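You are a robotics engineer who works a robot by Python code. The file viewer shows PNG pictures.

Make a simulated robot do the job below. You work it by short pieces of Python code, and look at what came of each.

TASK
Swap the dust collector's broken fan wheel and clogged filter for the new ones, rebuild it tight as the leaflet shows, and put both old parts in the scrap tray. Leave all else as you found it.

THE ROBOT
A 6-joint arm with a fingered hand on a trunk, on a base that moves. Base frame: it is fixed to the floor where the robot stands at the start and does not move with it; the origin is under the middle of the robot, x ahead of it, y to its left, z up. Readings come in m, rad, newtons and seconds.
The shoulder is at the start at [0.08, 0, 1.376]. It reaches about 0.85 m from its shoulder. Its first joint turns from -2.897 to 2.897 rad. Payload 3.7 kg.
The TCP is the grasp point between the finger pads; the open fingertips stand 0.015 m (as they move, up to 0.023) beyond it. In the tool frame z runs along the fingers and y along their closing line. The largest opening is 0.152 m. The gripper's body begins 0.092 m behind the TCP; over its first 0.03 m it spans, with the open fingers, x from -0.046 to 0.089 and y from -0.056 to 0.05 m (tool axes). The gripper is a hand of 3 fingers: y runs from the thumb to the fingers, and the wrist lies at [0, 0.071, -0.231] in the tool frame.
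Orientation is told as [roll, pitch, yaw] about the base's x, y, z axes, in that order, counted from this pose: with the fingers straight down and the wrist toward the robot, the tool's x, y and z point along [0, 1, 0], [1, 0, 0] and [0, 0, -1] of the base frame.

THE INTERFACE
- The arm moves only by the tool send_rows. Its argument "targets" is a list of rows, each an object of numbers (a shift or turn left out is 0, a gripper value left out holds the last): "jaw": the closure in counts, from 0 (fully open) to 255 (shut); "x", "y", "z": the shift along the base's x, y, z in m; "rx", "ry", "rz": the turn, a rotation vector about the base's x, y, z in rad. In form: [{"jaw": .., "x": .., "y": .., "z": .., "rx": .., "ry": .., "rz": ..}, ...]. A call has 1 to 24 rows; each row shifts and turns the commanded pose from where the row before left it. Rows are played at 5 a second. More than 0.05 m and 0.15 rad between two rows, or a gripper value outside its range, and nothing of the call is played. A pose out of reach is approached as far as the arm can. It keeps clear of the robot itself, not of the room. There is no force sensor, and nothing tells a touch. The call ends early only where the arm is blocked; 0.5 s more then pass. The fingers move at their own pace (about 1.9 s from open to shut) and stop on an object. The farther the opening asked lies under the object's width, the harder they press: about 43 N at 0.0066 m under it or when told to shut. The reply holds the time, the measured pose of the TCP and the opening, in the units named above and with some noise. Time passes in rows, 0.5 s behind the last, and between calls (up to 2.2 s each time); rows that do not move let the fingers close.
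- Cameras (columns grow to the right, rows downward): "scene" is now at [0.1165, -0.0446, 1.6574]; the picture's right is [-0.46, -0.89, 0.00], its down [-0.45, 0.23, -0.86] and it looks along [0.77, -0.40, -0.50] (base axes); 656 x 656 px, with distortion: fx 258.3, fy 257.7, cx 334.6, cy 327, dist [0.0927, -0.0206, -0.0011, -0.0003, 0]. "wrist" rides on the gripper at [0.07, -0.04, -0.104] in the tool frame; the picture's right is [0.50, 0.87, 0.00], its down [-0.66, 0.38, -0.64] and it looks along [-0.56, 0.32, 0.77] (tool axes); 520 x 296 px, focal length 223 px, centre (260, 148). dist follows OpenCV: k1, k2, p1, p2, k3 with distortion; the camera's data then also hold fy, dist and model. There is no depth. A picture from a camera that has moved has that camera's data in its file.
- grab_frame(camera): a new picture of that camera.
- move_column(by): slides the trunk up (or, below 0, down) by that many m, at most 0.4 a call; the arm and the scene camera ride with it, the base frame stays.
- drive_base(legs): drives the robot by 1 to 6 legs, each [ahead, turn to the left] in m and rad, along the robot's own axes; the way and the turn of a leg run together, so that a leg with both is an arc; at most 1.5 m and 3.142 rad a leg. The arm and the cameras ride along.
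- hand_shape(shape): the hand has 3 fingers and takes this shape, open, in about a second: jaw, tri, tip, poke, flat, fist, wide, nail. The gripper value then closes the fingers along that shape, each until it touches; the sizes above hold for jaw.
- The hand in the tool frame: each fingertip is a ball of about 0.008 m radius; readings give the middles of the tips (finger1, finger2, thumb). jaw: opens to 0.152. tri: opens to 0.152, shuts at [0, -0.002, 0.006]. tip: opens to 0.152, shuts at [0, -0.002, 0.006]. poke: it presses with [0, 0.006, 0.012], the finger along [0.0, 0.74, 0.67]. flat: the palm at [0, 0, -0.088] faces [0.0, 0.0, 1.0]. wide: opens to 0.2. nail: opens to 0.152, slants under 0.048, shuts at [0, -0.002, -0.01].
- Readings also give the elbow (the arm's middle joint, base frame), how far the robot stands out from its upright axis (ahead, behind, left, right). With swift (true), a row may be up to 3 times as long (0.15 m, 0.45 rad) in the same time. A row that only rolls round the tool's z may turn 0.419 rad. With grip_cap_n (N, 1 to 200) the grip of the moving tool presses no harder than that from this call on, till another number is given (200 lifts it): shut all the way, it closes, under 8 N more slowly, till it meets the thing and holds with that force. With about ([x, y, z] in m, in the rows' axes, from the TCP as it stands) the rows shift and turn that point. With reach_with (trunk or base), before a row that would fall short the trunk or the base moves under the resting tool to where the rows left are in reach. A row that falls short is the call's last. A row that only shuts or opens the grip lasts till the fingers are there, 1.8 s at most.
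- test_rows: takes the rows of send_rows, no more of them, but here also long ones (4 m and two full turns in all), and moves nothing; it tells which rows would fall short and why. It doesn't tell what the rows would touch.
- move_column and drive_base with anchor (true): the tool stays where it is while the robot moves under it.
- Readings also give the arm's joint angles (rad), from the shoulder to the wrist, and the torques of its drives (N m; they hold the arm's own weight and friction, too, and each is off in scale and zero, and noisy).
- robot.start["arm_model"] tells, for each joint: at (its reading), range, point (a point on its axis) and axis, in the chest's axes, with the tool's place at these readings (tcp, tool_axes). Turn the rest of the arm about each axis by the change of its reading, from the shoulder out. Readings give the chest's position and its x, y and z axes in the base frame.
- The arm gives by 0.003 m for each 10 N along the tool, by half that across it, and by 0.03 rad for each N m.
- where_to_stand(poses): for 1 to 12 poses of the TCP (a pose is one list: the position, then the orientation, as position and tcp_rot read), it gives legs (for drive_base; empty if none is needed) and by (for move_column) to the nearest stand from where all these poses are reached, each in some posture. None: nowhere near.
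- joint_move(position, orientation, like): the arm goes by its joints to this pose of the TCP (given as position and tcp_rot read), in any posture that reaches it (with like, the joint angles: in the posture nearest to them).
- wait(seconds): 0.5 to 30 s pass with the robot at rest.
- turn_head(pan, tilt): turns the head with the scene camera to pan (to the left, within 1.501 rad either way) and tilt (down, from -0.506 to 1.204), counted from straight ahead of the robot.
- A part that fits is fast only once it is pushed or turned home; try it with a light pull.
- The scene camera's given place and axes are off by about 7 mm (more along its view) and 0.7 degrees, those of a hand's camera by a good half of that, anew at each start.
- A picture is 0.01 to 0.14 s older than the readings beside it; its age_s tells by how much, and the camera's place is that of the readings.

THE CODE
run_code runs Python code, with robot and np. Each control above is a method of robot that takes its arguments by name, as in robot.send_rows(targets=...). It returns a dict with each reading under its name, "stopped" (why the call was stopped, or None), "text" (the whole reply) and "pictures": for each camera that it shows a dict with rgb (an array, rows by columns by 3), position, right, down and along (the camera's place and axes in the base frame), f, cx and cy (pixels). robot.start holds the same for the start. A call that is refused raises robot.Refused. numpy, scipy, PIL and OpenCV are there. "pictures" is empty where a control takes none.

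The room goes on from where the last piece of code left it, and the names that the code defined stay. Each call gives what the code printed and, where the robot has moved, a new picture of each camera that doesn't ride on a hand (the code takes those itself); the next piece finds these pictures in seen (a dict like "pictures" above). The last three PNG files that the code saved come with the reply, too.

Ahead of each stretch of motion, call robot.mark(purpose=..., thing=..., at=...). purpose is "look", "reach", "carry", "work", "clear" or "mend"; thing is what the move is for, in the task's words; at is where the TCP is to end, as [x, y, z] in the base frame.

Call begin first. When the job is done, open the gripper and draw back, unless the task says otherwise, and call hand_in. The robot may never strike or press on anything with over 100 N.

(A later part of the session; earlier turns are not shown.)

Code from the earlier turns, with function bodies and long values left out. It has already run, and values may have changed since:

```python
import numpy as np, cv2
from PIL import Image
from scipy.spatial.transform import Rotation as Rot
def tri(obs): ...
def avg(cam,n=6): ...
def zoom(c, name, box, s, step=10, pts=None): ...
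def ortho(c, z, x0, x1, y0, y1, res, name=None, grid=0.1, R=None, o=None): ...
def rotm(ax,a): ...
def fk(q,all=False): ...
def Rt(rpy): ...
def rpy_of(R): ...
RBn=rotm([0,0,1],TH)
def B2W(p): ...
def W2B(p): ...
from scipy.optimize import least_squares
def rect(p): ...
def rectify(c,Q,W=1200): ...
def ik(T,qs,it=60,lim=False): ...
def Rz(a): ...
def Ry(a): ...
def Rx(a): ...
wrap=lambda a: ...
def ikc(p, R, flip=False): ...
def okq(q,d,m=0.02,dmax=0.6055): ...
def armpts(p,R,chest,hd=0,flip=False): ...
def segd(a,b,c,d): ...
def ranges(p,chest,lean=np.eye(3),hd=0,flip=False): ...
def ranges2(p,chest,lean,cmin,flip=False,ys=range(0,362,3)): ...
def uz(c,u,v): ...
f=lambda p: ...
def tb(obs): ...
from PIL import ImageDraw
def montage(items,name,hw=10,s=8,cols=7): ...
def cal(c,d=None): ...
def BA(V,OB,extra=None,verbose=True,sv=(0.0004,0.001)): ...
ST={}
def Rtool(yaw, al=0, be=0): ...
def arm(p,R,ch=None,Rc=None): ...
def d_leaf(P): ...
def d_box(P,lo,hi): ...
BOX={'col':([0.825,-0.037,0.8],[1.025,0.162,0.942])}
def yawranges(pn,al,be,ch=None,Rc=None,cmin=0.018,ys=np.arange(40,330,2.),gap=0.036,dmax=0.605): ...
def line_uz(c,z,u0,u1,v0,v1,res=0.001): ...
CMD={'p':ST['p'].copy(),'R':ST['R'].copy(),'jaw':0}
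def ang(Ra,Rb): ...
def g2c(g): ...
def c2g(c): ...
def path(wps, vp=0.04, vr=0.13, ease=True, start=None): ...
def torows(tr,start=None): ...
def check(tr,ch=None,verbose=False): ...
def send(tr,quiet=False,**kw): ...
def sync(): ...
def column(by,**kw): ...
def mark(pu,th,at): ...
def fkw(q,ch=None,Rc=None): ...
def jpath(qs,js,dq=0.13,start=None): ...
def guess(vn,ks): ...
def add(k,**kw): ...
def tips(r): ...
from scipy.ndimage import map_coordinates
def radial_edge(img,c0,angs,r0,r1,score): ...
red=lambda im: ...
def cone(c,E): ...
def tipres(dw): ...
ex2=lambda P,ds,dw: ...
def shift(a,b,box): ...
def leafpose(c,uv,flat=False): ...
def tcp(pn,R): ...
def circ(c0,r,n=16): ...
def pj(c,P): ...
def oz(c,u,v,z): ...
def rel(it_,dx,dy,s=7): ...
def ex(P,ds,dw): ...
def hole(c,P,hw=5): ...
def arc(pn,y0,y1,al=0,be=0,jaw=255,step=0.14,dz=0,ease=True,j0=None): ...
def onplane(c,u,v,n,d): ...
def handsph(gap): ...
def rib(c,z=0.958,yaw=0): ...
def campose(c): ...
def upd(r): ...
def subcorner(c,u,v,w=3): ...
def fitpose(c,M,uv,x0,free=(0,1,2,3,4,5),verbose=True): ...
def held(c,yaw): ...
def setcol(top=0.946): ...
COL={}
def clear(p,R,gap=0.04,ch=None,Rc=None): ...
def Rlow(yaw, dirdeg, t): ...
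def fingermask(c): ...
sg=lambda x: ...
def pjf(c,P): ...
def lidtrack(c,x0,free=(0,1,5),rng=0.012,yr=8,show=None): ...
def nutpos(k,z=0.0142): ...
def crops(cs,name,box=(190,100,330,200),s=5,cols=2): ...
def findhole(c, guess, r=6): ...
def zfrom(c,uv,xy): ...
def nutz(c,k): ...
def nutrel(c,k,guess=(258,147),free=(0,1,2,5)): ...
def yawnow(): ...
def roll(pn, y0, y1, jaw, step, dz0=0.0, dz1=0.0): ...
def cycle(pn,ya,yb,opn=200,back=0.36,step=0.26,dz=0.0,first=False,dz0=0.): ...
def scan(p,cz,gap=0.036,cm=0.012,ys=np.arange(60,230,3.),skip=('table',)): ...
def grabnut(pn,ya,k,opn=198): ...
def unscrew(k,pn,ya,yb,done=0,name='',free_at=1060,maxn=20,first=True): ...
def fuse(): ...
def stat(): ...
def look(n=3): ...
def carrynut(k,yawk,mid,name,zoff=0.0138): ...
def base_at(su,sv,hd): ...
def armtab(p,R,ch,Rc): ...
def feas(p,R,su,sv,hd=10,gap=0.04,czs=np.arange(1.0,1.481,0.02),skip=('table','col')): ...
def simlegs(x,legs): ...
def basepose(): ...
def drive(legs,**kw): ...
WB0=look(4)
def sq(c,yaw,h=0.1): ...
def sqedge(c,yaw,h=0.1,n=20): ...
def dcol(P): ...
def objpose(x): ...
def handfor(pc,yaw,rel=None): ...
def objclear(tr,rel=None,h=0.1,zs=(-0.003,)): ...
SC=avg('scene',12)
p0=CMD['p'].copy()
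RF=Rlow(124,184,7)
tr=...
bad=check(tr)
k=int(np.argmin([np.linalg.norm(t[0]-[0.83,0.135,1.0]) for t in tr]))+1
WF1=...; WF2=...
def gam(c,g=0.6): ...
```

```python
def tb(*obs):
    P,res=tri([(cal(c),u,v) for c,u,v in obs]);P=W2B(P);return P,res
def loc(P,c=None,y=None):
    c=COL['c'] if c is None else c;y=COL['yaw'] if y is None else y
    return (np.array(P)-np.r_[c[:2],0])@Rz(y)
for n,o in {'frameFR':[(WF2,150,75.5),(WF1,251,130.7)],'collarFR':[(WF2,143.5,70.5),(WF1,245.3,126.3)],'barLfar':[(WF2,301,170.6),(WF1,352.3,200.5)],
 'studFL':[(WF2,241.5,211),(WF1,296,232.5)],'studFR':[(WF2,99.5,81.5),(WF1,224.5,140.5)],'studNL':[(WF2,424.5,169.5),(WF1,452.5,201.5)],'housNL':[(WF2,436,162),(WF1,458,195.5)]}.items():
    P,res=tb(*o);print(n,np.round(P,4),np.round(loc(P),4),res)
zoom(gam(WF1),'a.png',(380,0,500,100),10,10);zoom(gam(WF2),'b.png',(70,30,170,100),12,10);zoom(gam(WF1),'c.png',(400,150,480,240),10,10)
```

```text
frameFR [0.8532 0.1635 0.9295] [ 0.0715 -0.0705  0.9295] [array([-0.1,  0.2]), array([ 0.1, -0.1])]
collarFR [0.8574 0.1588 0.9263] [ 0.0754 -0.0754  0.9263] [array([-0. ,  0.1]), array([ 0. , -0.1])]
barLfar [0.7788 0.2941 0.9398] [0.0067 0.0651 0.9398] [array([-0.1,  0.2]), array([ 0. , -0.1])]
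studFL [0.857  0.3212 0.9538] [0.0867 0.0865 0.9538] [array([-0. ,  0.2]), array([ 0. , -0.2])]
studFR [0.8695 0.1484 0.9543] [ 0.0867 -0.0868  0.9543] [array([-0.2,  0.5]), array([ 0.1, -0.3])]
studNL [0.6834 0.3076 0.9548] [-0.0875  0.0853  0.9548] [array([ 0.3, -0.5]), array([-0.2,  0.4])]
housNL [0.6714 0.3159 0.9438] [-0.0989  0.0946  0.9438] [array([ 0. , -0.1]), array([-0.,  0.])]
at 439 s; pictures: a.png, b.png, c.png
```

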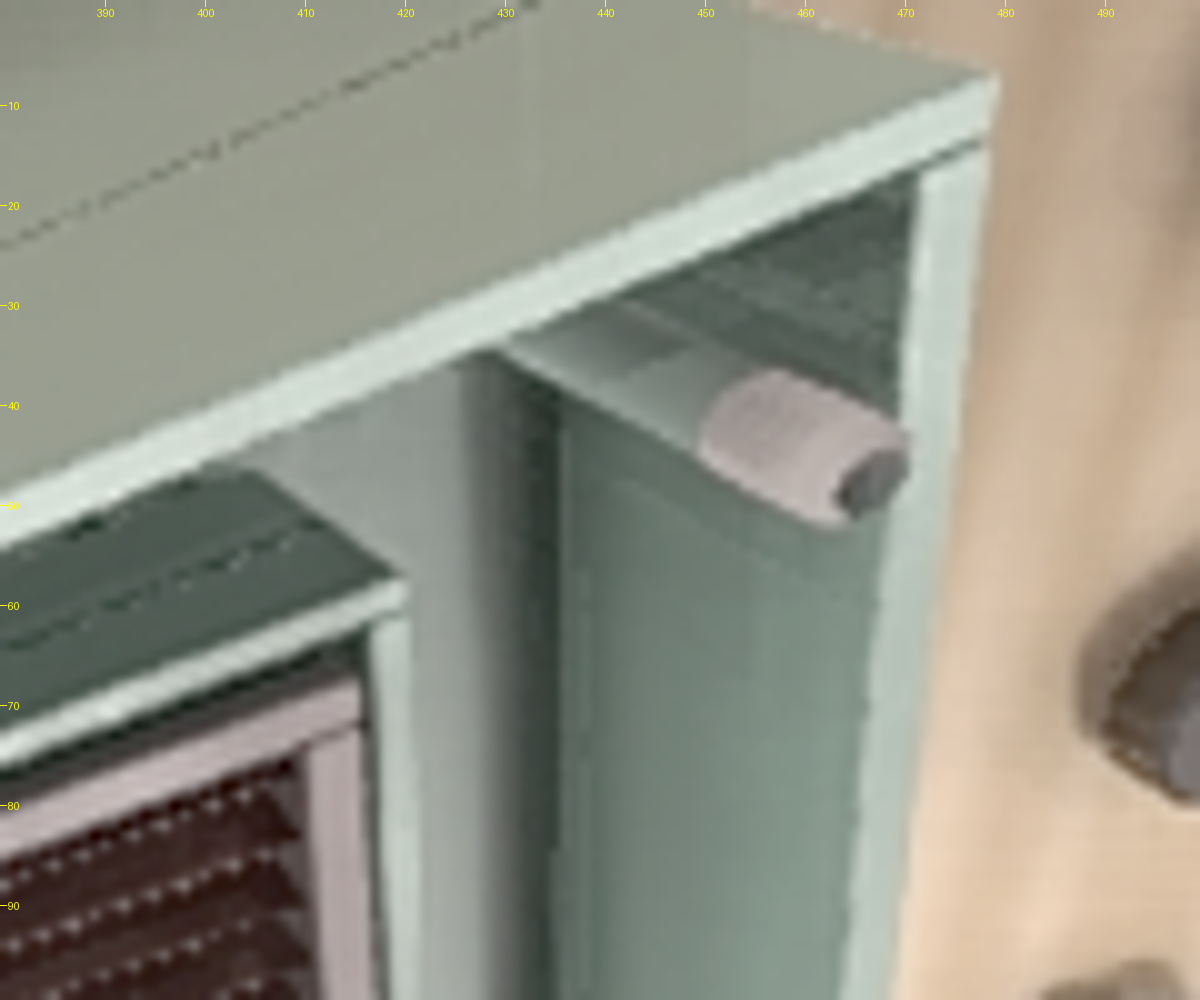

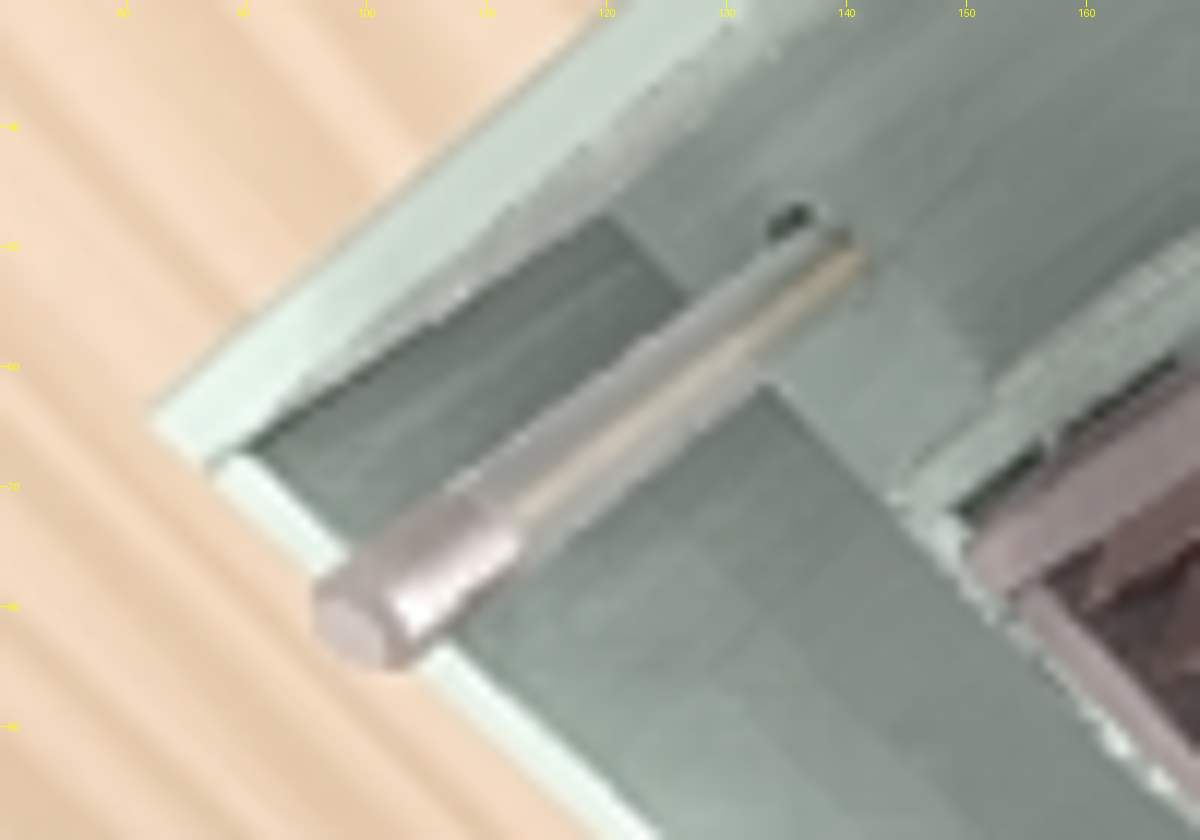

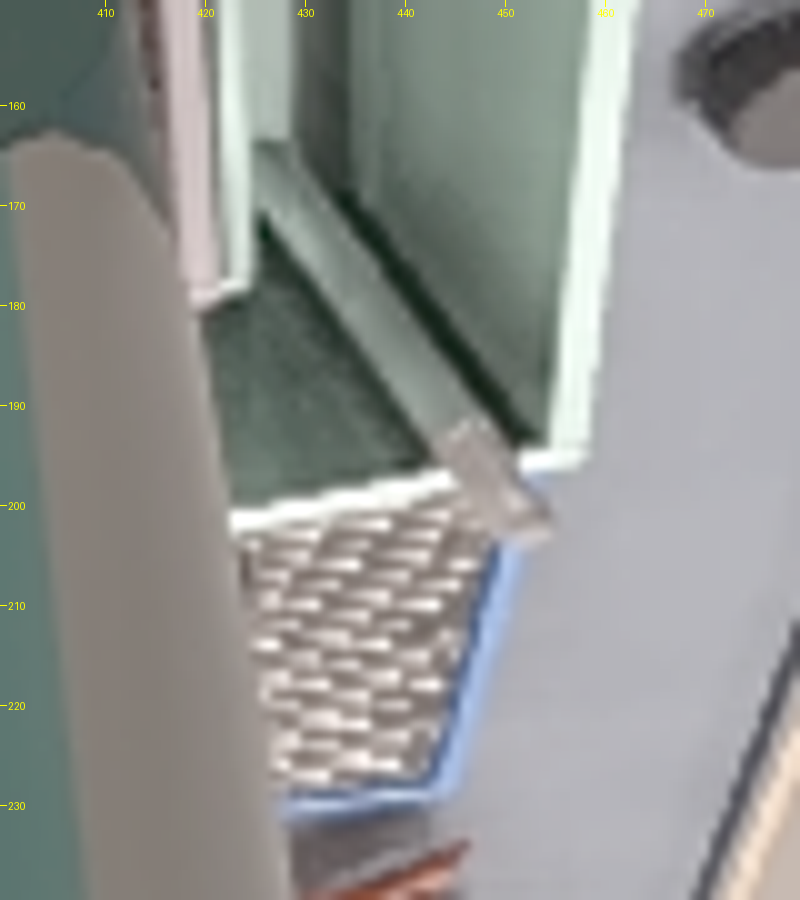

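```python
for n,c,u,v,z in [('hFR',WF2,81.5,64,0.943),('hNR',WF1,479.5,7,0.943),('hFL',WF1,289,230,0.943),('hNL',WF1,458.3,195.7,0.943),('hNL',WF2,436,162,0.943),('hNRin',WF1,471,17,0.943),('hFRin',WF2,90,67.5,.943),
  ('cNR',WF1,420,57,0.9263),('cNRin',WF1,416.5,62,0.9263),('cNL',WF1,424,179,0.9263),('fNR',WF1,415,67,0.9295),('fNRin',WF1,410,74,0.9295),('fFL',WF1,298.7,207.6,0.9295),
  ('bRf',WF2,215.2,41.8,0.94),('bRn',WF2,230.3,32.4,0.94),('bLf',WF2,301,170.6,0.94),('bLn',WF2,313,167.2,0.94),('studNR',WF1,466.5,47.5,0.9545),('studFR',WF2,99,82.5,0.9545)]:
    P=oz(c,u,v,z);print(n,np.round(P,4),np.round(loc(P),4))
def zof(c,u,v,xy):
    # height at which the pixel's ray passes the upright line xy
    zs=np.arange(0.8,1.0,0.0002);P=np.c_[np.tile(xy,(len(zs),1)),zs];e=np.linalg.norm(pj(c,P)-[u,v],axis=1);return round(zs[e.argmin()],4),round(e.min(),1)
print('bar bottom',zof(WF2,234,28.3,oz(WF2,230.3,32.4,0.94)[:2]))
print('collar foot NR',zof(WF1,404,46,oz(WF1,420,57,0.9263)[:2]),'line',zof(WF1,412,51.5,oz(WF1,420,57,0.9263)[:2]))
print('inner corner foot FR',zof(WF2,120,47.3,oz(WF2,90,67.5,.943)[:2]))
print('stud foot FR',zof(WF2,137.5,51,oz(WF2,99,82.5,0.9545)[:2]),'thread start',zof(WF2,110.5,73.5,oz(WF2,99,82.5,0.9545)[:2]))
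```

```text
hFR [0.8816 0.1349 0.943 ] [ 0.0978 -0.101   0.943 ]
hNR [0.6853 0.1192 0.943 ] [-0.0991 -0.1026  0.943 ]
hFL [0.8694 0.3318 0.943 ] [0.0998 0.0963 0.943 ]
hNL [0.6704 0.3178 0.943 ] [-0.0997  0.0964  0.943 ]
hNL [0.6711 0.3171 0.943 ] [-0.0991  0.0957  0.943 ]
hNRin [0.6888 0.1234 0.943 ] [-0.0953 -0.0988  0.943 ]
hFRin [0.8781 0.1391 0.943 ] [ 0.0947 -0.0966  0.943 ]
cNR [0.7077 0.1476 0.9263] [-0.0747 -0.0759  0.9263]
cNRin [0.71   0.1507 0.9263] [-0.0722 -0.073   0.9263]
cNL [0.6973 0.2991 0.9263] [-0.0742  0.0759  0.9263]
fNR [0.7123 0.1526 0.9295] [-0.0698 -0.0713  0.9295]
fNRin [0.7156 0.1572 0.9295] [-0.0662 -0.067   0.9295]
fFL [0.8462 0.3036 0.9295] [0.0746 0.0697 0.9295]
bRf [0.7886 0.162  0.94  ] [ 0.007  -0.0674  0.94  ]
bRn [0.7771 0.1613 0.94  ] [-0.0045 -0.0672  0.94  ]
bLf [0.7787 0.2938 0.94  ] [0.0065 0.0648 0.94  ]
bLn [0.7668 0.2929 0.94  ] [-0.0054  0.0648  0.94  ]
studNR [0.6956 0.1357 0.9545] [-0.0877 -0.087   0.9545]
studFR [0.8698 0.1485 0.9545] [ 0.087  -0.0866  0.9545]
bar bottom (np.float64(0.9308), np.float64(1.0))
collar foot NR (np.float64(0.8996), np.float64(0.6)) line (np.float64(0.9138), np.float64(0.3))
inner corner foot FR (np.float64(0.9048), np.float64(0.3))
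stud foot FR (np.float64(0.9008), np.float64(1.5)) thread start (np.float64(0.9412), np.float64(0.1))
at 439 s; pictures: none, as the robot has not moved
```

```python
from scipy.ndimage import gaussian_filter
def sqsegs(hu,hv,z,pol,cu=0,cv=0,sides='FLNR',inset=0.):
    # counter-clockwise; pol=+1: inside brighter, -1: inside darker, 0: any
    C={'F':([hu,-hv+inset],[hu,hv-inset]),'L':([hu-inset,hv],[-hu+inset,hv]),'N':([-hu,hv-inset],[-hu,-hv+inset]),'R':([-hu+inset,-hv],[hu-inset,-hv])}
    return [(np.r_[C[s][0],z]+[cu,cv,0],np.r_[C[s][1],z]+[cu,cv,0],pol) for s in sides]
def circsegs(r,z,pol,n=24,cu=0,cv=0,a0=0,a1=360):
    a=np.radians(np.linspace(a0,a1,n+1));P=np.c_[r*np.cos(a)+cu,r*np.sin(a)+cv,np.full(n+1,z)]
    return [(P[i],P[i+1],pol) for i in range(n)]
def xf(x,P): return np.atleast_2d(P)@Rot.from_rotvec(x[3:6]).as_matrix().T+x[:3]
def edgepts(c,segs,x,rad,step=0.003,mask=None,gmin=0.03):
    g=gaussian_filter(np.log(c['rgb'].astype(np.float32).mean(2)+20),0.6);H,Wd=g.shape;out=[]
    for k,(a,b,pol) in enumerate(segs):
        L=np.linalg.norm(b-a);n=max(1,int(L/step));t=(np.arange(n)+.5)/n;P=a+(b-a)*t[:,None];d=(b-a)/L
        left=np.cross([0,0,1],d) if abs(d[2])<0.9 else np.array([1.,0,0])
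        X=xf(x,P);ok=(X-W2B(c['position']))@W2B(c['along'])>0.02
        uv=pj(c,X);T=pj(c,xf(x,P+d*1e-3))-uv;Lf=pj(c,xf(x,P+left*1e-3))-uv
        N=np.c_[-T[:,1],T[:,0]];N/=np.linalg.norm(N,axis=1)[:,None];N*=np.sign((N*Lf).sum(1))[:,None]
        s=np.arange(-rad,rad+.01,.25)
        for i in range(n):
            u,v=uv[i]
            if not(ok[i] and 3<u<Wd-4 and 3<v<H-4): continue
            if mask is not None and mask[int(round(v)),int(round(u))]: continue
            f=lambda o:map_coordinates(g,[v+N[i,1]*(s+o),u+N[i,0]*(s+o)],order=1,mode='nearest')
            G=f(.6)-f(-.6);G=G*pol if pol else np.abs(G);j=np.argmax(G*(1-0.3*(s/rad)**2))
            if G[j]>gmin and 0<j<len(s)-1: out.append((P[i],uv[i]+N[i]*s[j],N[i],k,t[i]))
    return out
def edgefit(cs,segs,x0,free=(0,1,5),rads=(5,3,1.5),show=None,box=(0,0,520,296),s=2.4,masks=None,lab='fit',step=0.003):
    cs=cs if isinstance(cs,list) else [cs];x=np.array(x0,float);free=list(free)
    masks=masks or [None if 'dist' in c else fingermask(c) for c in cs]
    sf=segs if callable(segs) else (lambda x:segs)
    for rad in rads:
        E=[edgepts(c,sf(x),x,rad,step,m) for c,m in zip(cs,masks)]
        def res(y):
            z=x.copy();z[free]=y;S=sf(z);o=[]
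            for c,e in zip(cs,E):
                if not e: continue
                P=np.array([S[k][0]+(S[k][1]-S[k][0])*t for _,_,_,k,t in e]);o.append(((pj(c,xf(z,P))-np.array([q[1] for q in e]))*np.array([q[2] for q in e])).sum(1))
            return np.concatenate(o)
        sol=least_squares(res,x[free],loss='cauchy',f_scale=0.5,x_scale=0.001);x[free]=sol.x
    print(lab,np.round(x[:3],4),'deg',np.round(np.degrees(x[3:6]),2),np.round(x[6:],4) if len(x)>6 else '','n',len(sol.fun),'med %.2f'%np.median(np.abs(sol.fun)))
    if show: drawsegs(cs[-1],sf(x),x,show,box,s)
    return x
def drawsegs(c,segs,x,name,box=(0,0,520,296),s=2.4,g=0.7):
    zoom(gam(c,g),name,box,s,20);im=Image.open(name);d=ImageDraw.Draw(im)
    for a,b,_ in segs:
        X=xf(x,a+(b-a)*np.linspace(0,1,8)[:,None])
        if ((X-W2B(c['position']))@W2B(c['along'])).min()<0.02: continue
        uv=(pj(c,X)-box[:2]+.5)*s;d.line([tuple(q) for q in uv],fill=(0,255,255))
    im.save(name)
def FSEG(x): return sqsegs(x[6],x[7],0,-1,inset=0.004,sides='FN')+sqsegs(x[6],x[7],0,-1,inset=0.004,sides='LR')+sqsegs(x[8],x[9],x[10],1,sides='FN',inset=0.006)+sqsegs(x[8],x[9],x[10],1,sides='LR',inset=0.001)
XF=edgefit([WF1,WF2],FSEG,[0.7778,0.2278,0.9295,0,0,np.radians(4.2),0.0667,0.0667,0.006,0.066,0.0105],free=(0,1,2,5,6,7,8,9,10),rads=(3,2,1.5),show='a.png')
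```

```text
fit [0.7776 0.2272 0.9312] deg [0.   0.   4.25] [0.066  0.0661 0.0061 0.0659 0.0097] n 290 med 0.23
at 439 s; pictures: a.png
```

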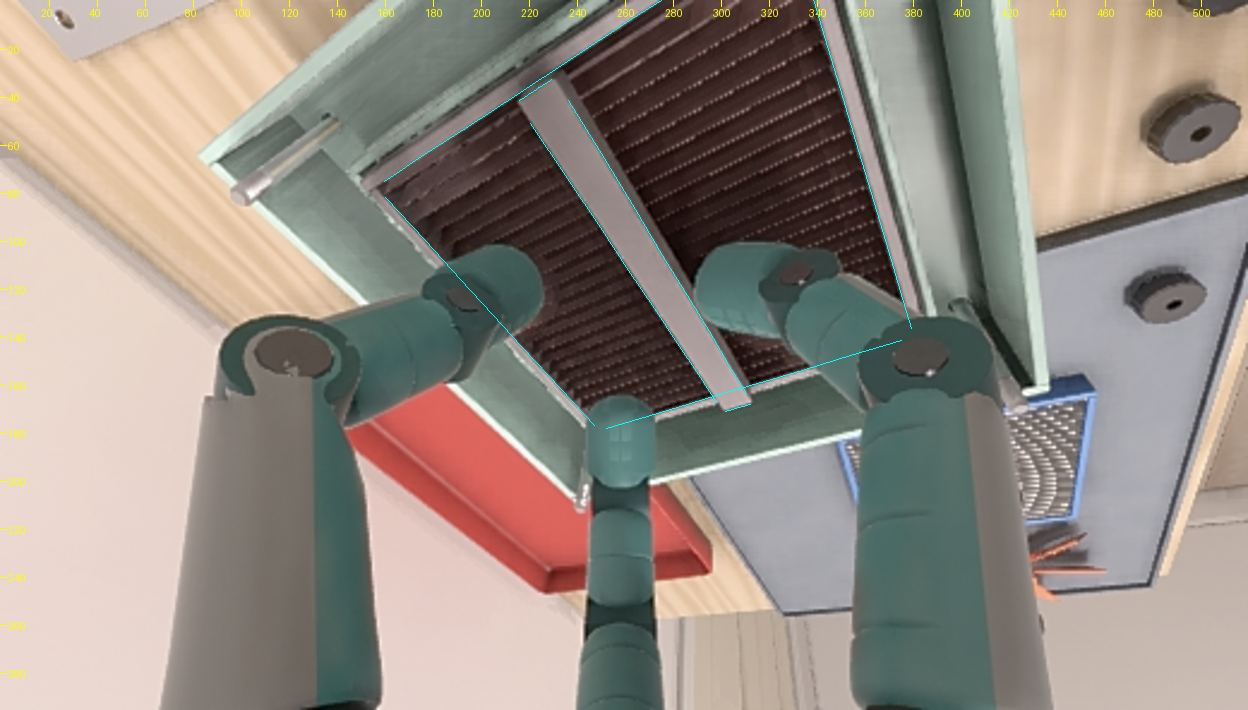

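```python
FP=[0.066,0.066,0.006,0.066,0.0098]
XF=edgefit(WF2,FSEG,np.r_[XF[:6],FP],free=(0,1,2,5),rads=(2,1.5))
pg=XF[:3]+Rz(XF[5])@[0.0095,0,0.0133]+[0.0005,0.002,0.001];Rg=Rtool(120+np.degrees(XF[5]));print(pg)
tr=path([(pg+[0,0,0.013],Rg,180),(pg,Rg,182)],vp=[0.02,0.007]);bad=check(tr)
if not bad:
    r=send(tr);print(r['fingertips']);W=look(4)
    x=edgefit(W,FSEG,XF,free=(0,1,2,5),rads=(4,2,1.5),show='a.png');print('rel',(ST['pm']-x[:3])@Rz(x[5]))
```

```text
fit [0.7776 0.2272 0.9311] deg [0.   0.   4.25] [0.066  0.066  0.006  0.066  0.0098] n 166 med 0.12
[0.78759033 0.22990482 0.94539799]
rows 5 bad [] d 0.397..0.426 maxdq 0.10 {'armleaf': (0.241, 0), 'handleaf': (0.122, 0), 'wall': (0.26, 2), 'table': (0.096, 4), 'col': (-0.011, 3), 'armcol': (0.043, 3)}
t 440.4 p [0.7865 0.2267 0.946 ] err mm [-1.1 -3.2  0.6] fk-cam [-1.4  1.4 -0.1] deg [ 0.2 -0.1 -0.6] gap 0.0447 tq [-1.88, 8.81, -1.73, 3.81, 0.02, 0.23, 0.09]
[[0.0266, 0.0148, 0.0061], [-0.026, 0.0151, 0.0059], [-0.0001, -0.0308, 0.0065]]
fit [0.7773 0.2267 0.9315] deg [0.   0.   4.05] [0.066  0.066  0.006  0.066  0.0098] n 184 med 0.23
rel [ 0.00913079 -0.00063446  0.01446848]
at 440 s; pictures: scene, a.png
```

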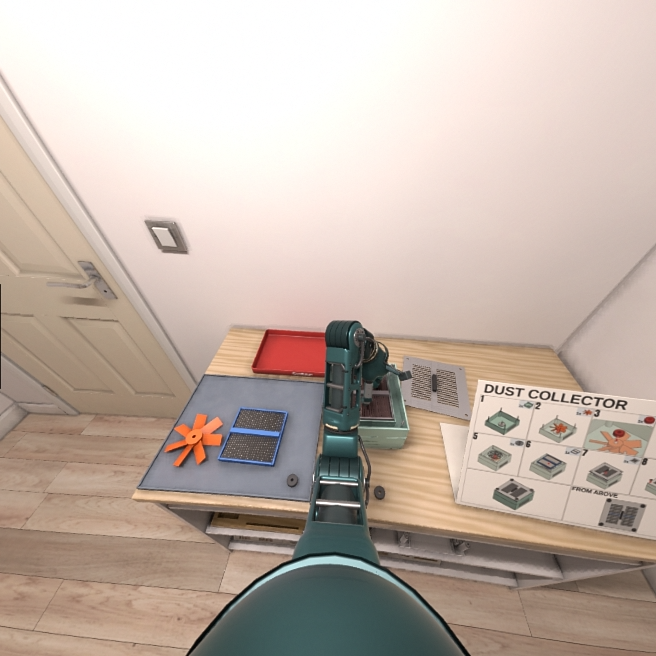

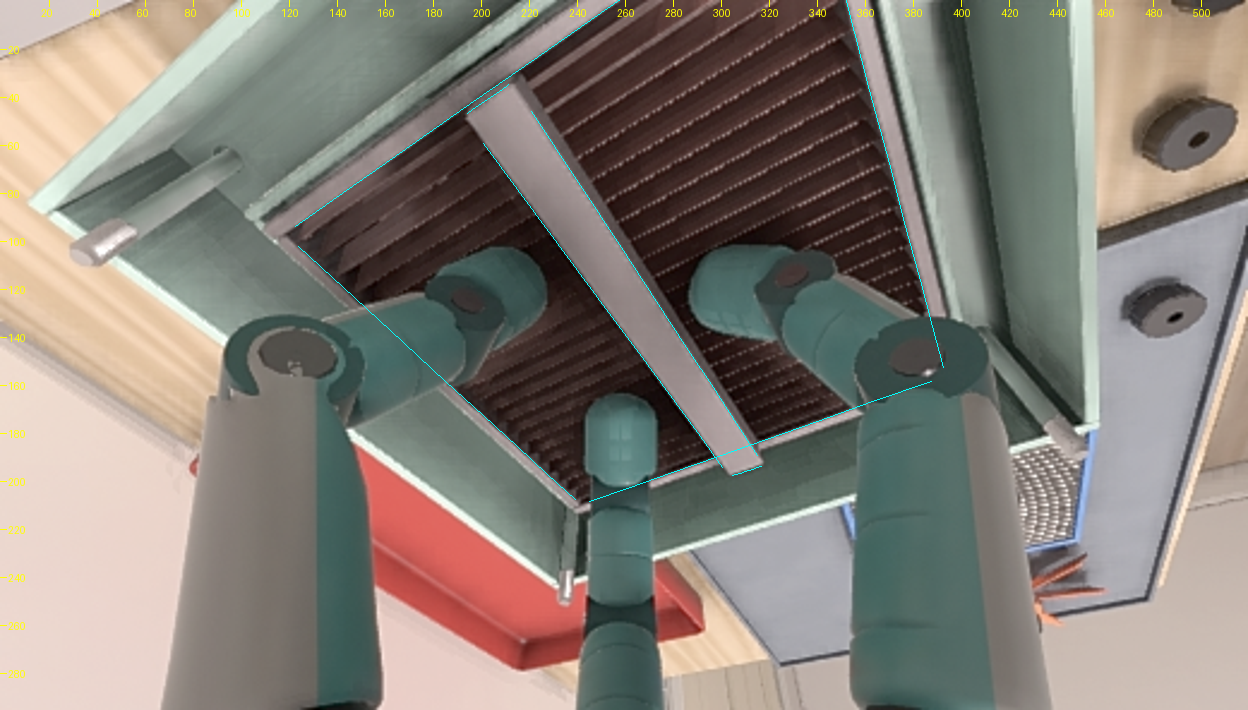

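```python
r=send([(pg,Rg,255)]*6,grip_cap_n=8);print(r['fingertips'])
W=look(4);x=edgefit(W,FSEG,x,free=(0,1,2,5),rads=(4,2,1.5),show='a.png');print('rel',(ST['pm']-x[:3])@Rz(x[5]))
```

```text
t 442.3 p [0.7872 0.2279 0.9462] err mm [-0.4 -2.   0.8] fk-cam [-0.9 -1.2 -0. ] deg [ 0.1 -0.3 -0.4] gap 0.0122 tq [-1.33, 8.92, -1.63, 3.88, -0.17, 0.06, -0.02]
[[0.02, 0.0112, 0.0054], [-0.0096, 0.0056, 0.0065], [0.0003, -0.0097, 0.0061]]
fit [0.7777 0.2271 0.9319] deg [0.  0.  4.2] [0.066  0.066  0.006  0.066  0.0098] n 148 med 0.03
rel [0.00953673 0.00011142 0.0143026 ]
at 442 s; pictures: scene, a.png
```

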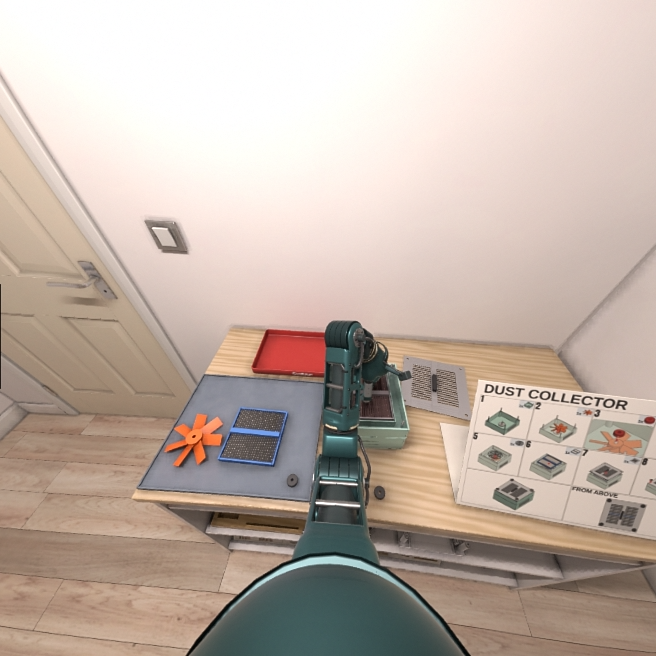

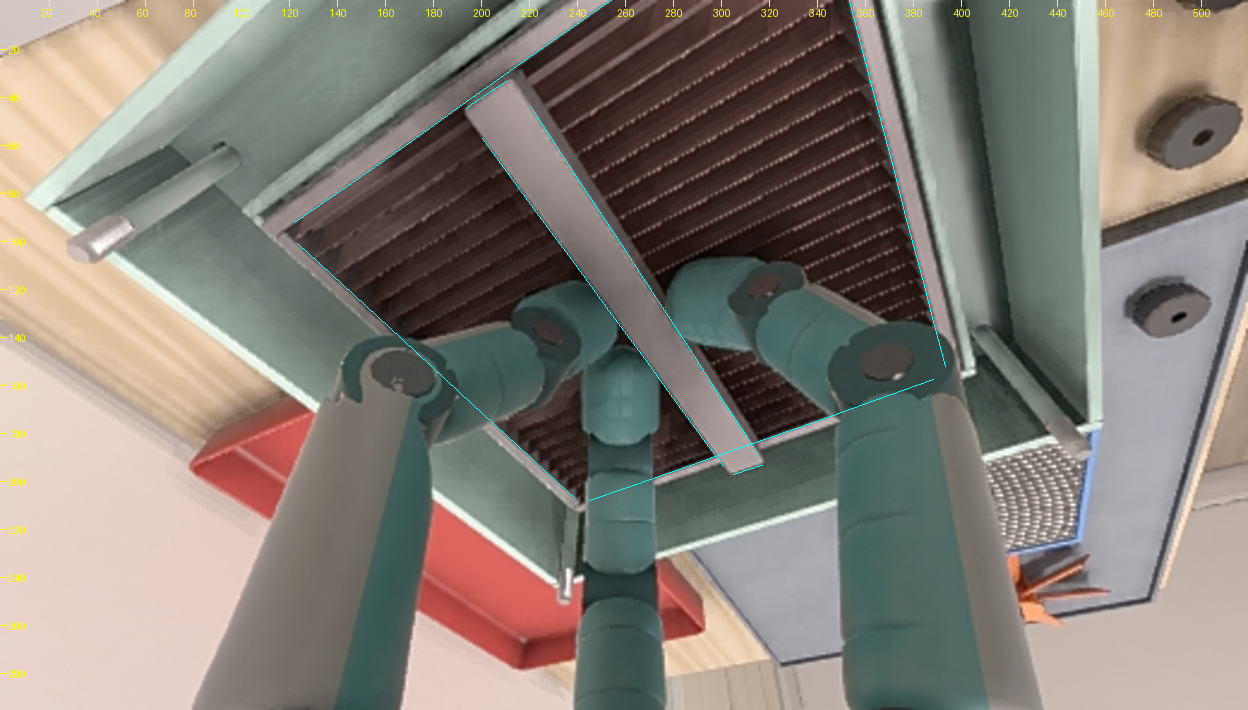

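```python
mark('carry','clogged filter',[0.985,0.34,0.87])
XF0=x.copy()
r=send([(pg,Rg,255)]*2+path([(pg+[0,0,0.021],Rg,255)],vp=0.005));print(r['fingertips'])
W=look(4);x=edgefit(W,FSEG,XF0+np.r_[0,0,ST['pm'][2]-0.9462,np.zeros(8)],free=(0,1,2,3,4,5),rads=(5,2,1.5),show='a.png');print('rel',(ST['pm']-x[:3])@Rz(x[5]))
```

```text
t 444.4 p [0.7863 0.2281 0.9637] err mm [-1.3 -1.8 -2.7] fk-cam [ 0.4 -0.3 -0.5] deg [ 0.1  0.1 -0.3] gap 0.0087 tq [-0.79, 12.88, -1.32, 5.83, -0.42, 0.53, -0.04]
[[0.0188, 0.011, 0.0047], [-0.0064, 0.0043, 0.0055], [0.0001, -0.0069, 0.0048]]
fit [0.7767 0.228  0.9499] deg [0.1  0.61 4.19] [0.066  0.066  0.006  0.066  0.0098] n 147 med 0.05
rel [ 0.00957912 -0.00058944  0.01378465]
at 444 s; pictures: scene, a.png
```

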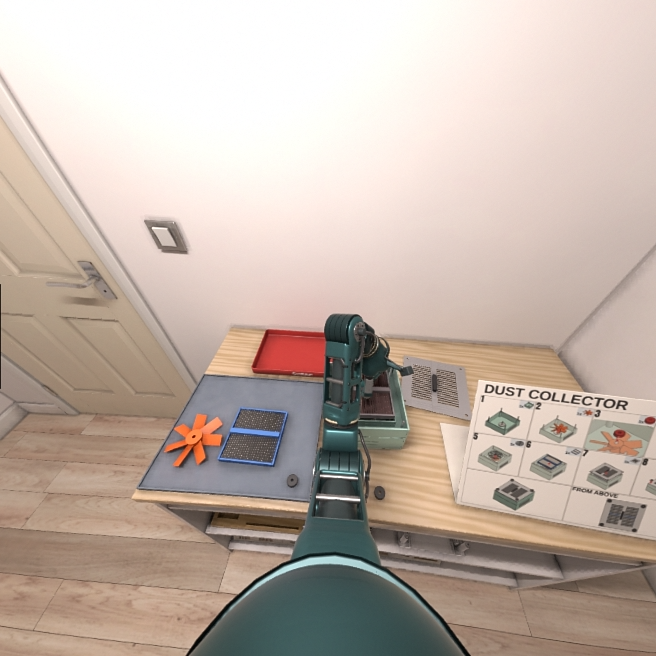

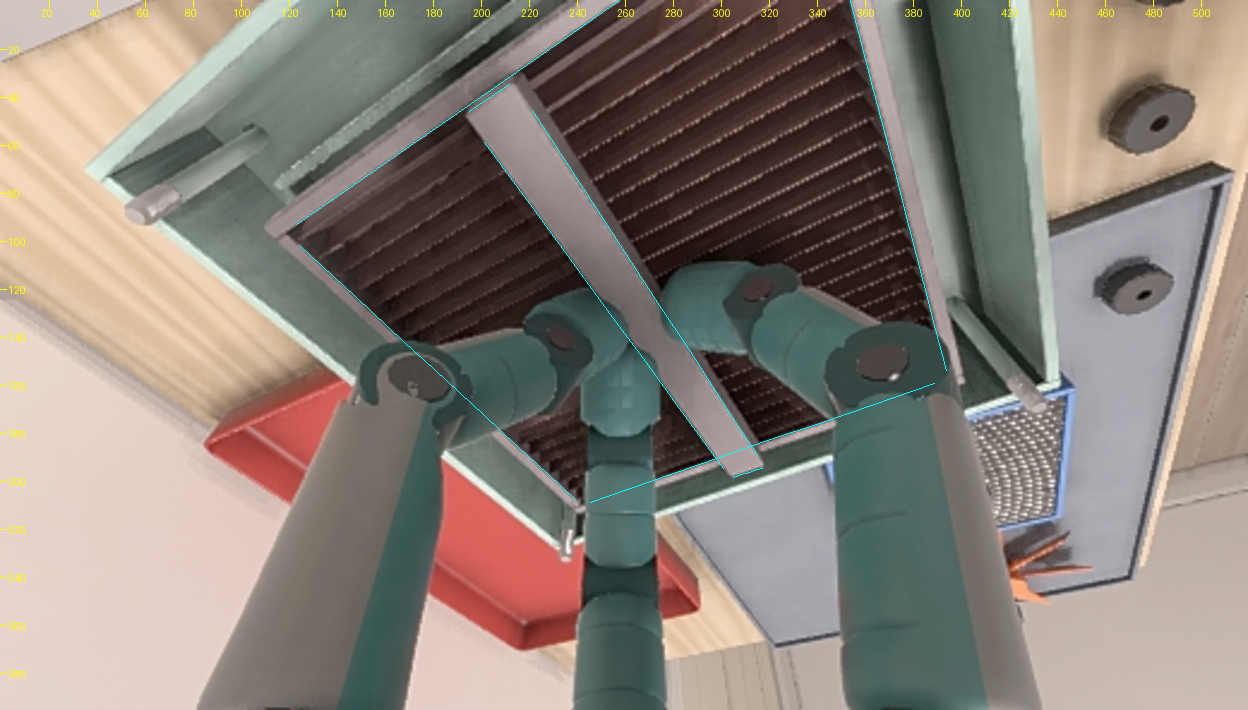

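```python
zoom(SC,'a.png',(245,320,365,385),10,10)
ortho(cal(WB0),0.858,0.86,1.12,0.22,0.64,0.0004,'b.png',0.02,R=RBn,o=np.zeros(3))
zoom(gam(WF1),'c.png',(150,150,330,275),7,10)
```

```text
at 444 s; pictures: a.png, b.png, c.png
```

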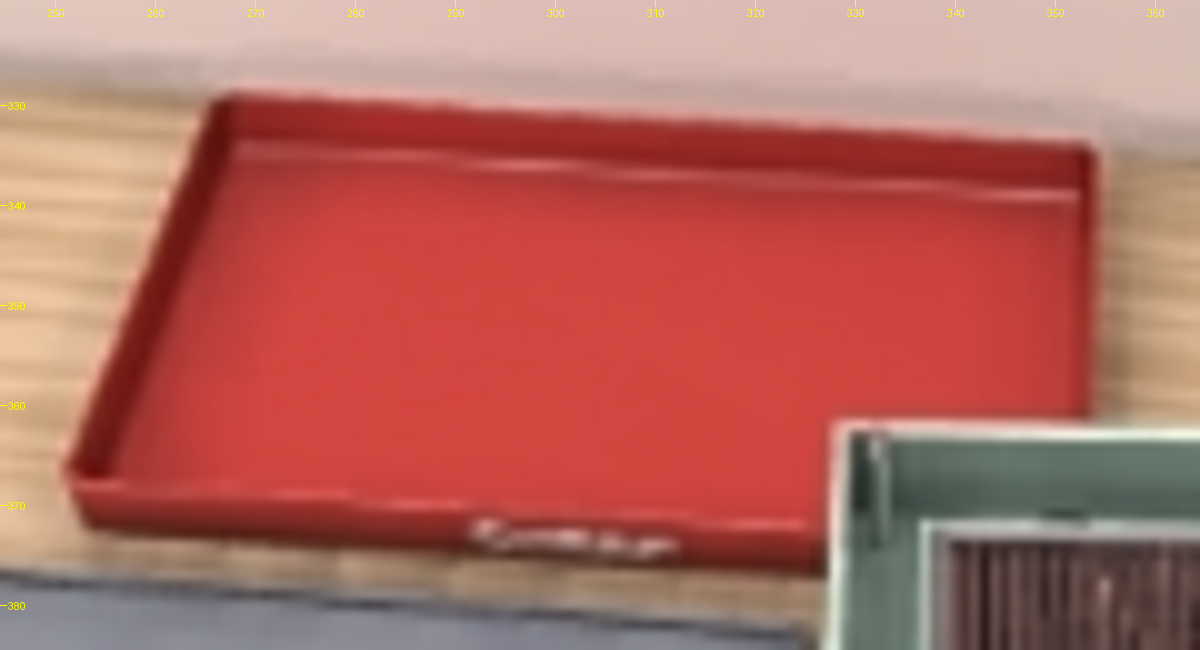

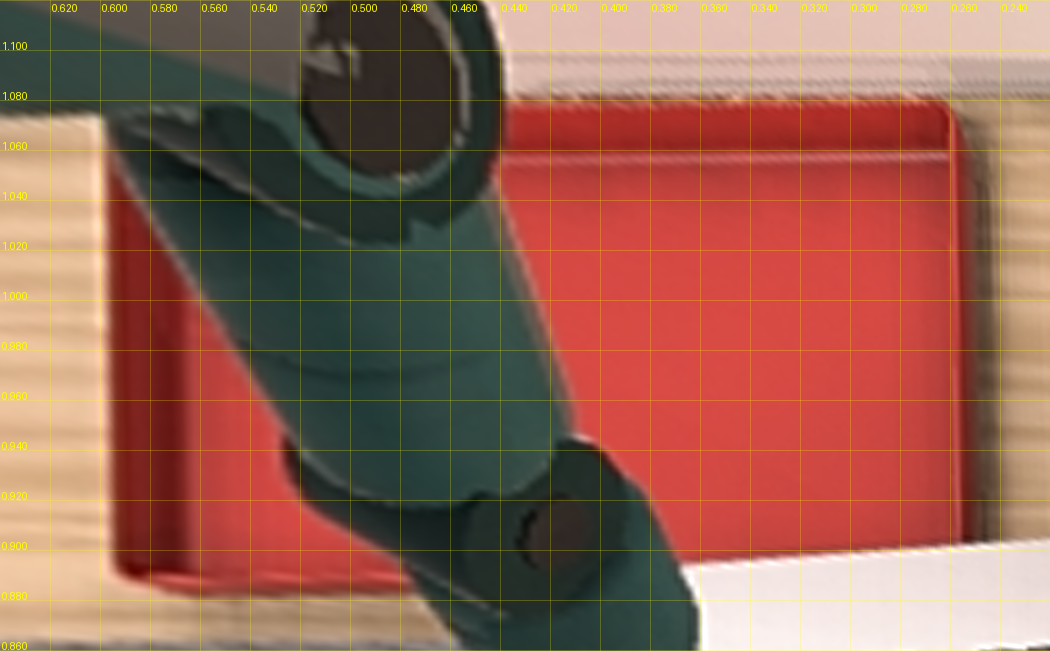

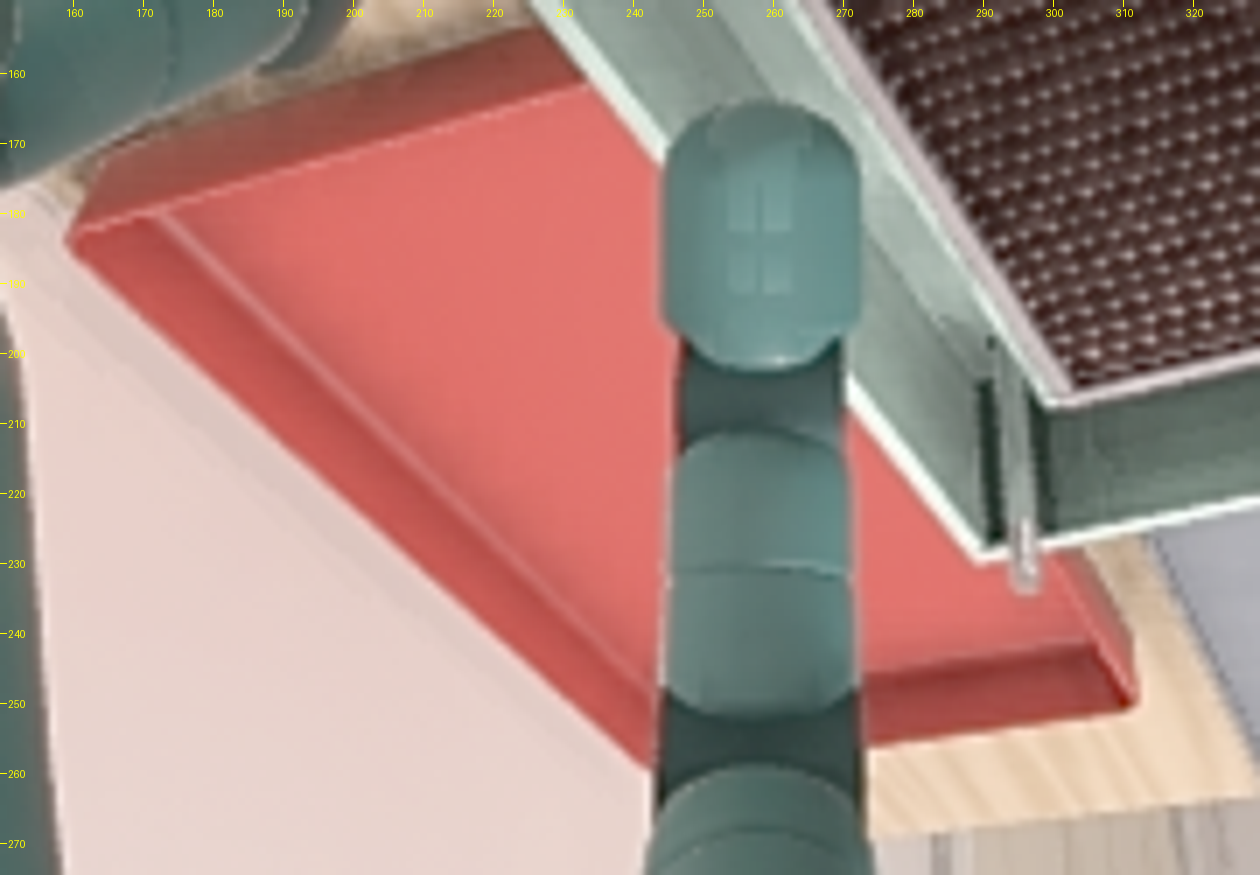

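```python
REL=(CMD['R'].T@(x[:3]-ST['pm']),CMD['R'].T@Rz(x[5]))
def tilt(dirdeg,t): a=np.radians(dirdeg+90);return rotm([np.cos(a),np.sin(a),0],np.radians(t))
def handfor(pc,yaw,t=0,dirdeg=190,rel=None):
    rel=rel or REL;R=tilt(dirdeg,t)@Rz(np.radians(yaw))@rel[1].T;return np.array(pc)-R@rel[0],R
TRAYW={'tN':([0.887,0.258,0.83],[0.892,0.597,0.859]),'tF':([1.076,0.258,0.83],[1.081,0.597,0.859]),'tR':([0.887,0.257,0.83],[1.081,0.263,0.859]),'tL':([0.887,0.592,0.83],[1.081,0.597,0.859])}
BOX.update(TRAYW)
wp=[(*handfor([0.785,0.229,0.988],4,4),255),(*handfor([0.86,0.28,1.005],4,8),255),(*handfor([0.965,0.34,0.99],3,11),255),(*handfor([0.974,0.345,0.92],2,13),255),(*handfor([0.974,0.345,0.872],2,14),255)]
tr=path(wp,vp=[0.015,0.03,0.035,0.025,0.012]);bad=check(tr,verbose=False);objclear(tr[3:],h=0.0705,zs=(-0.015,0))
E=(sq([0,0],0,0.0705)+[0,0,-0.015])@(tr[-1][1]@REL[1]).T+tr[-1][0]+tr[-1][1]@REL[0];print(np.round(E,3))
print([np.round(t[0],3) for t in tr])
```

```text
rows 17 bad [] d 0.405..0.592 maxdq 0.24 {'armleaf': (0.239, 2), 'handleaf': (0.127, 0), 'wall': (0.094, 11), 'table': (0.036, 16), 'col': (0.003, 0), 'armcol': (0.038, 4), 'tN': (0.055, 16), 'tF': (0.083, 16), 'tR': (0.06, 16), 'tL': (0.212, 16)}
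obj {'leaf': (0.16, 0), 'col': (0.014, 4), 'wall': (0.051, 8), 'tN': (0.011, 12), 'tF': (0.03, 13), 'tR': (0.009, 12), 'tL': (0.175, 12)}
[[1.049 0.277 0.872]
 [1.043 0.418 0.877]
 [0.906 0.414 0.843]
 [0.912 0.273 0.838]]
[array([0.788, 0.229, 0.975]), array([0.79 , 0.229, 0.991]), array([0.794, 0.229, 1.003]), array([0.809, 0.238, 1.011]), array([0.836, 0.258, 1.017]), array([0.866, 0.279, 1.02 ]), array([0.898, 0.298, 1.019]), array([0.935, 0.319, 1.015]), array([0.964, 0.335, 1.009]), array([0.974, 0.341, 1.   ]), array([0.978, 0.343, 0.974]), array([0.98 , 0.344, 0.945]), array([0.98 , 0.344, 0.927]), array([0.98 , 0.344, 0.912]), array([0.98 , 0.344, 0.899]), array([0.98 , 0.344, 0.89 ]), array([0.98 , 0.344, 0.888])]
at 444 s; pictures: none, as the robot has not moved
```

```python
wp=[(*handfor([0.785,0.229,0.99],4,4,184),255),(*handfor([0.86,0.28,1.008],4,8,184),255),(*handfor([0.965,0.342,0.99],3,11,184),255),(*handfor([0.974,0.348,0.92],2,12,183),255),(*handfor([0.974,0.348,0.868],2,12,183),255)]
tr=path(wp,vp=[0.015,0.03,0.035,0.025,0.012]);bad=check(tr);objclear(tr[3:],h=0.0705,zs=(-0.015,0))
if not bad:
    r=send(tr);print(r['fingertips']);W=look(4)
    x0=np.r_[ST['pm']+CMD['R']@REL[0],Rot.from_matrix(CMD['R']@REL[1]).as_rotvec(),FP]
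    x=edgefit(W,FSEG,x0,free=(0,1,2,3,4,5),rads=(5,2,1.5),show='a.png');print(np.round(xf(x,sq([0,0],0,0.0705)+[0,0,-0.015]),4))
```

```text
rows 18 bad [] d 0.405..0.602 maxdq 0.24 {'armleaf': (0.24, 1), 'handleaf': (0.127, 1), 'wall': (0.093, 12), 'table': (0.032, 17), 'col': (0.003, 0), 'armcol': (0.038, 4), 'tN': (0.054, 17), 'tF': (0.08, 17), 'tR': (0.061, 17), 'tL': (0.206, 16)}
obj {'leaf': (0.156, 0), 'col': (0.016, 5), 'wall': (0.051, 9), 'tN': (0.011, 13), 'tF': (0.029, 14), 'tR': (0.012, 11), 'tL': (0.171, 13)}
t 448.5 p [0.9805 0.3472 0.8812] err mm [-0.1 -0.4 -2.2] fk-cam [-1.5 -1.  -0.7] deg [ 0.3  0.6 -0.4] gap 0.0086 tq [-1.23, 17.33, -1.51, 7.14, -0.8, 0.31, 0.0]
[[0.0177, 0.0101, 0.005], [-0.0064, 0.0043, 0.0055], [0.0001, -0.0069, 0.0048]]
fit [0.9739 0.3475 0.8658] deg [  0.53 -10.52   1.95] [0.066  0.066  0.006  0.066  0.0098] n 161 med 0.17
[[1.0483 0.2795 0.8635]
 [1.0435 0.4205 0.8644]
 [0.9049 0.4158 0.8386]
 [0.9098 0.2749 0.8378]]
at 448 s; pictures: scene, a.png
```

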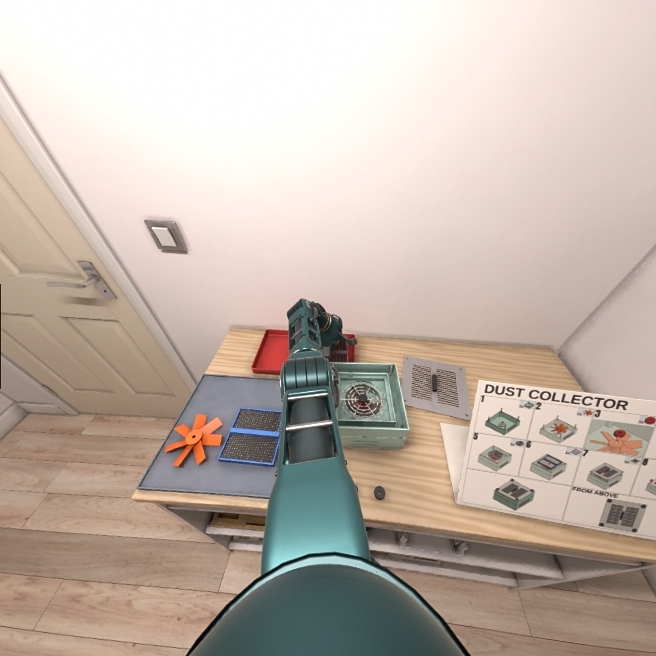

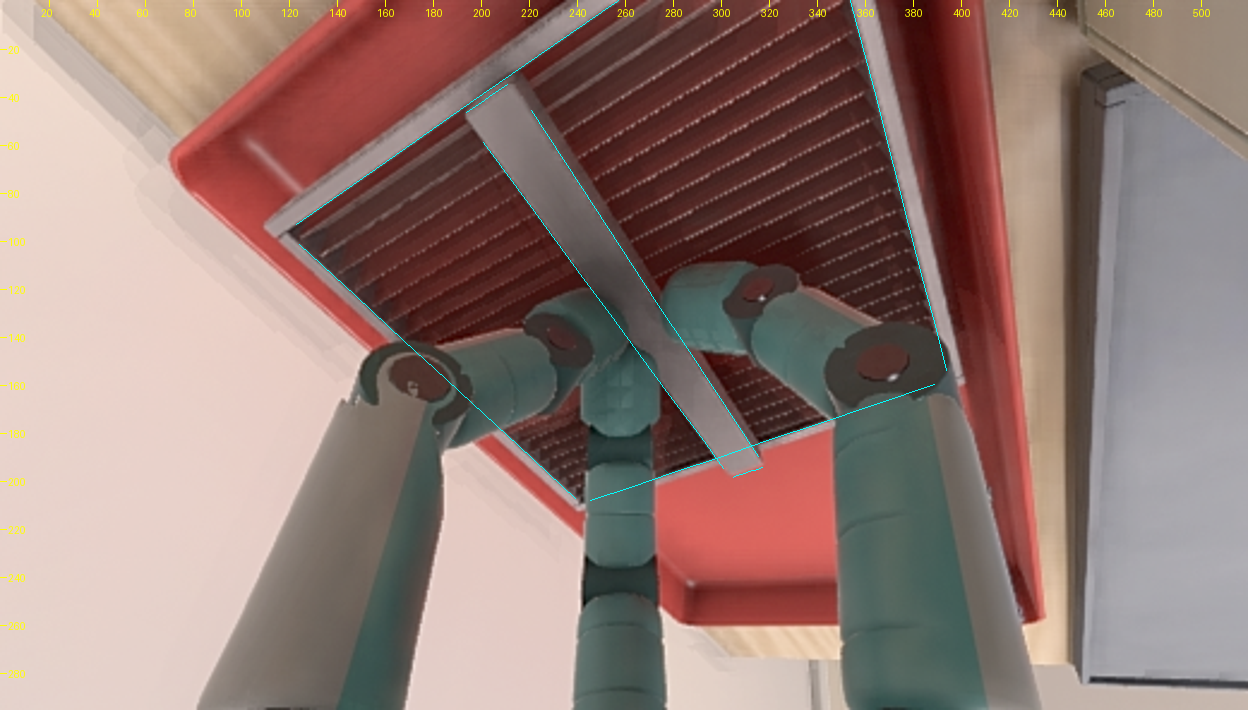

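```python
p=CMD['p']-[0,0,0.002];mark('clear','clogged filter',p)
r=send([(p,CMD['R'],255),(p,CMD['R'],185)]);W=look(4)
x=edgefit(W,FSEG,np.r_[x[:2],0.852,0,0,x[5],FP],free=(0,1,2,3,4,5),rads=(7,3,1.5),show='a.png');OLDF=x.copy()
SG=avg('scene',12);zoom(gam(SG,0.8),'b.png',(325,350,415,450),11,10)
```

```text
t 449.7 p [0.9806 0.3457 0.8793] err mm [ 0.1 -1.9 -2.2] fk-cam [0.7 0.7 0.5] deg [ 0.2  0.5 -0.4] gap 0.0432 tq [-1.22, 17.36, -1.55, 6.44, -0.71, 0.32, 0.08]
fit [0.9779 0.3472 0.8495] deg [ 0.2  -0.4   5.02] [0.066  0.066  0.006  0.066  0.0098] n 188 med 0.05
at 450 s; pictures: scene, a.png, b.png
```

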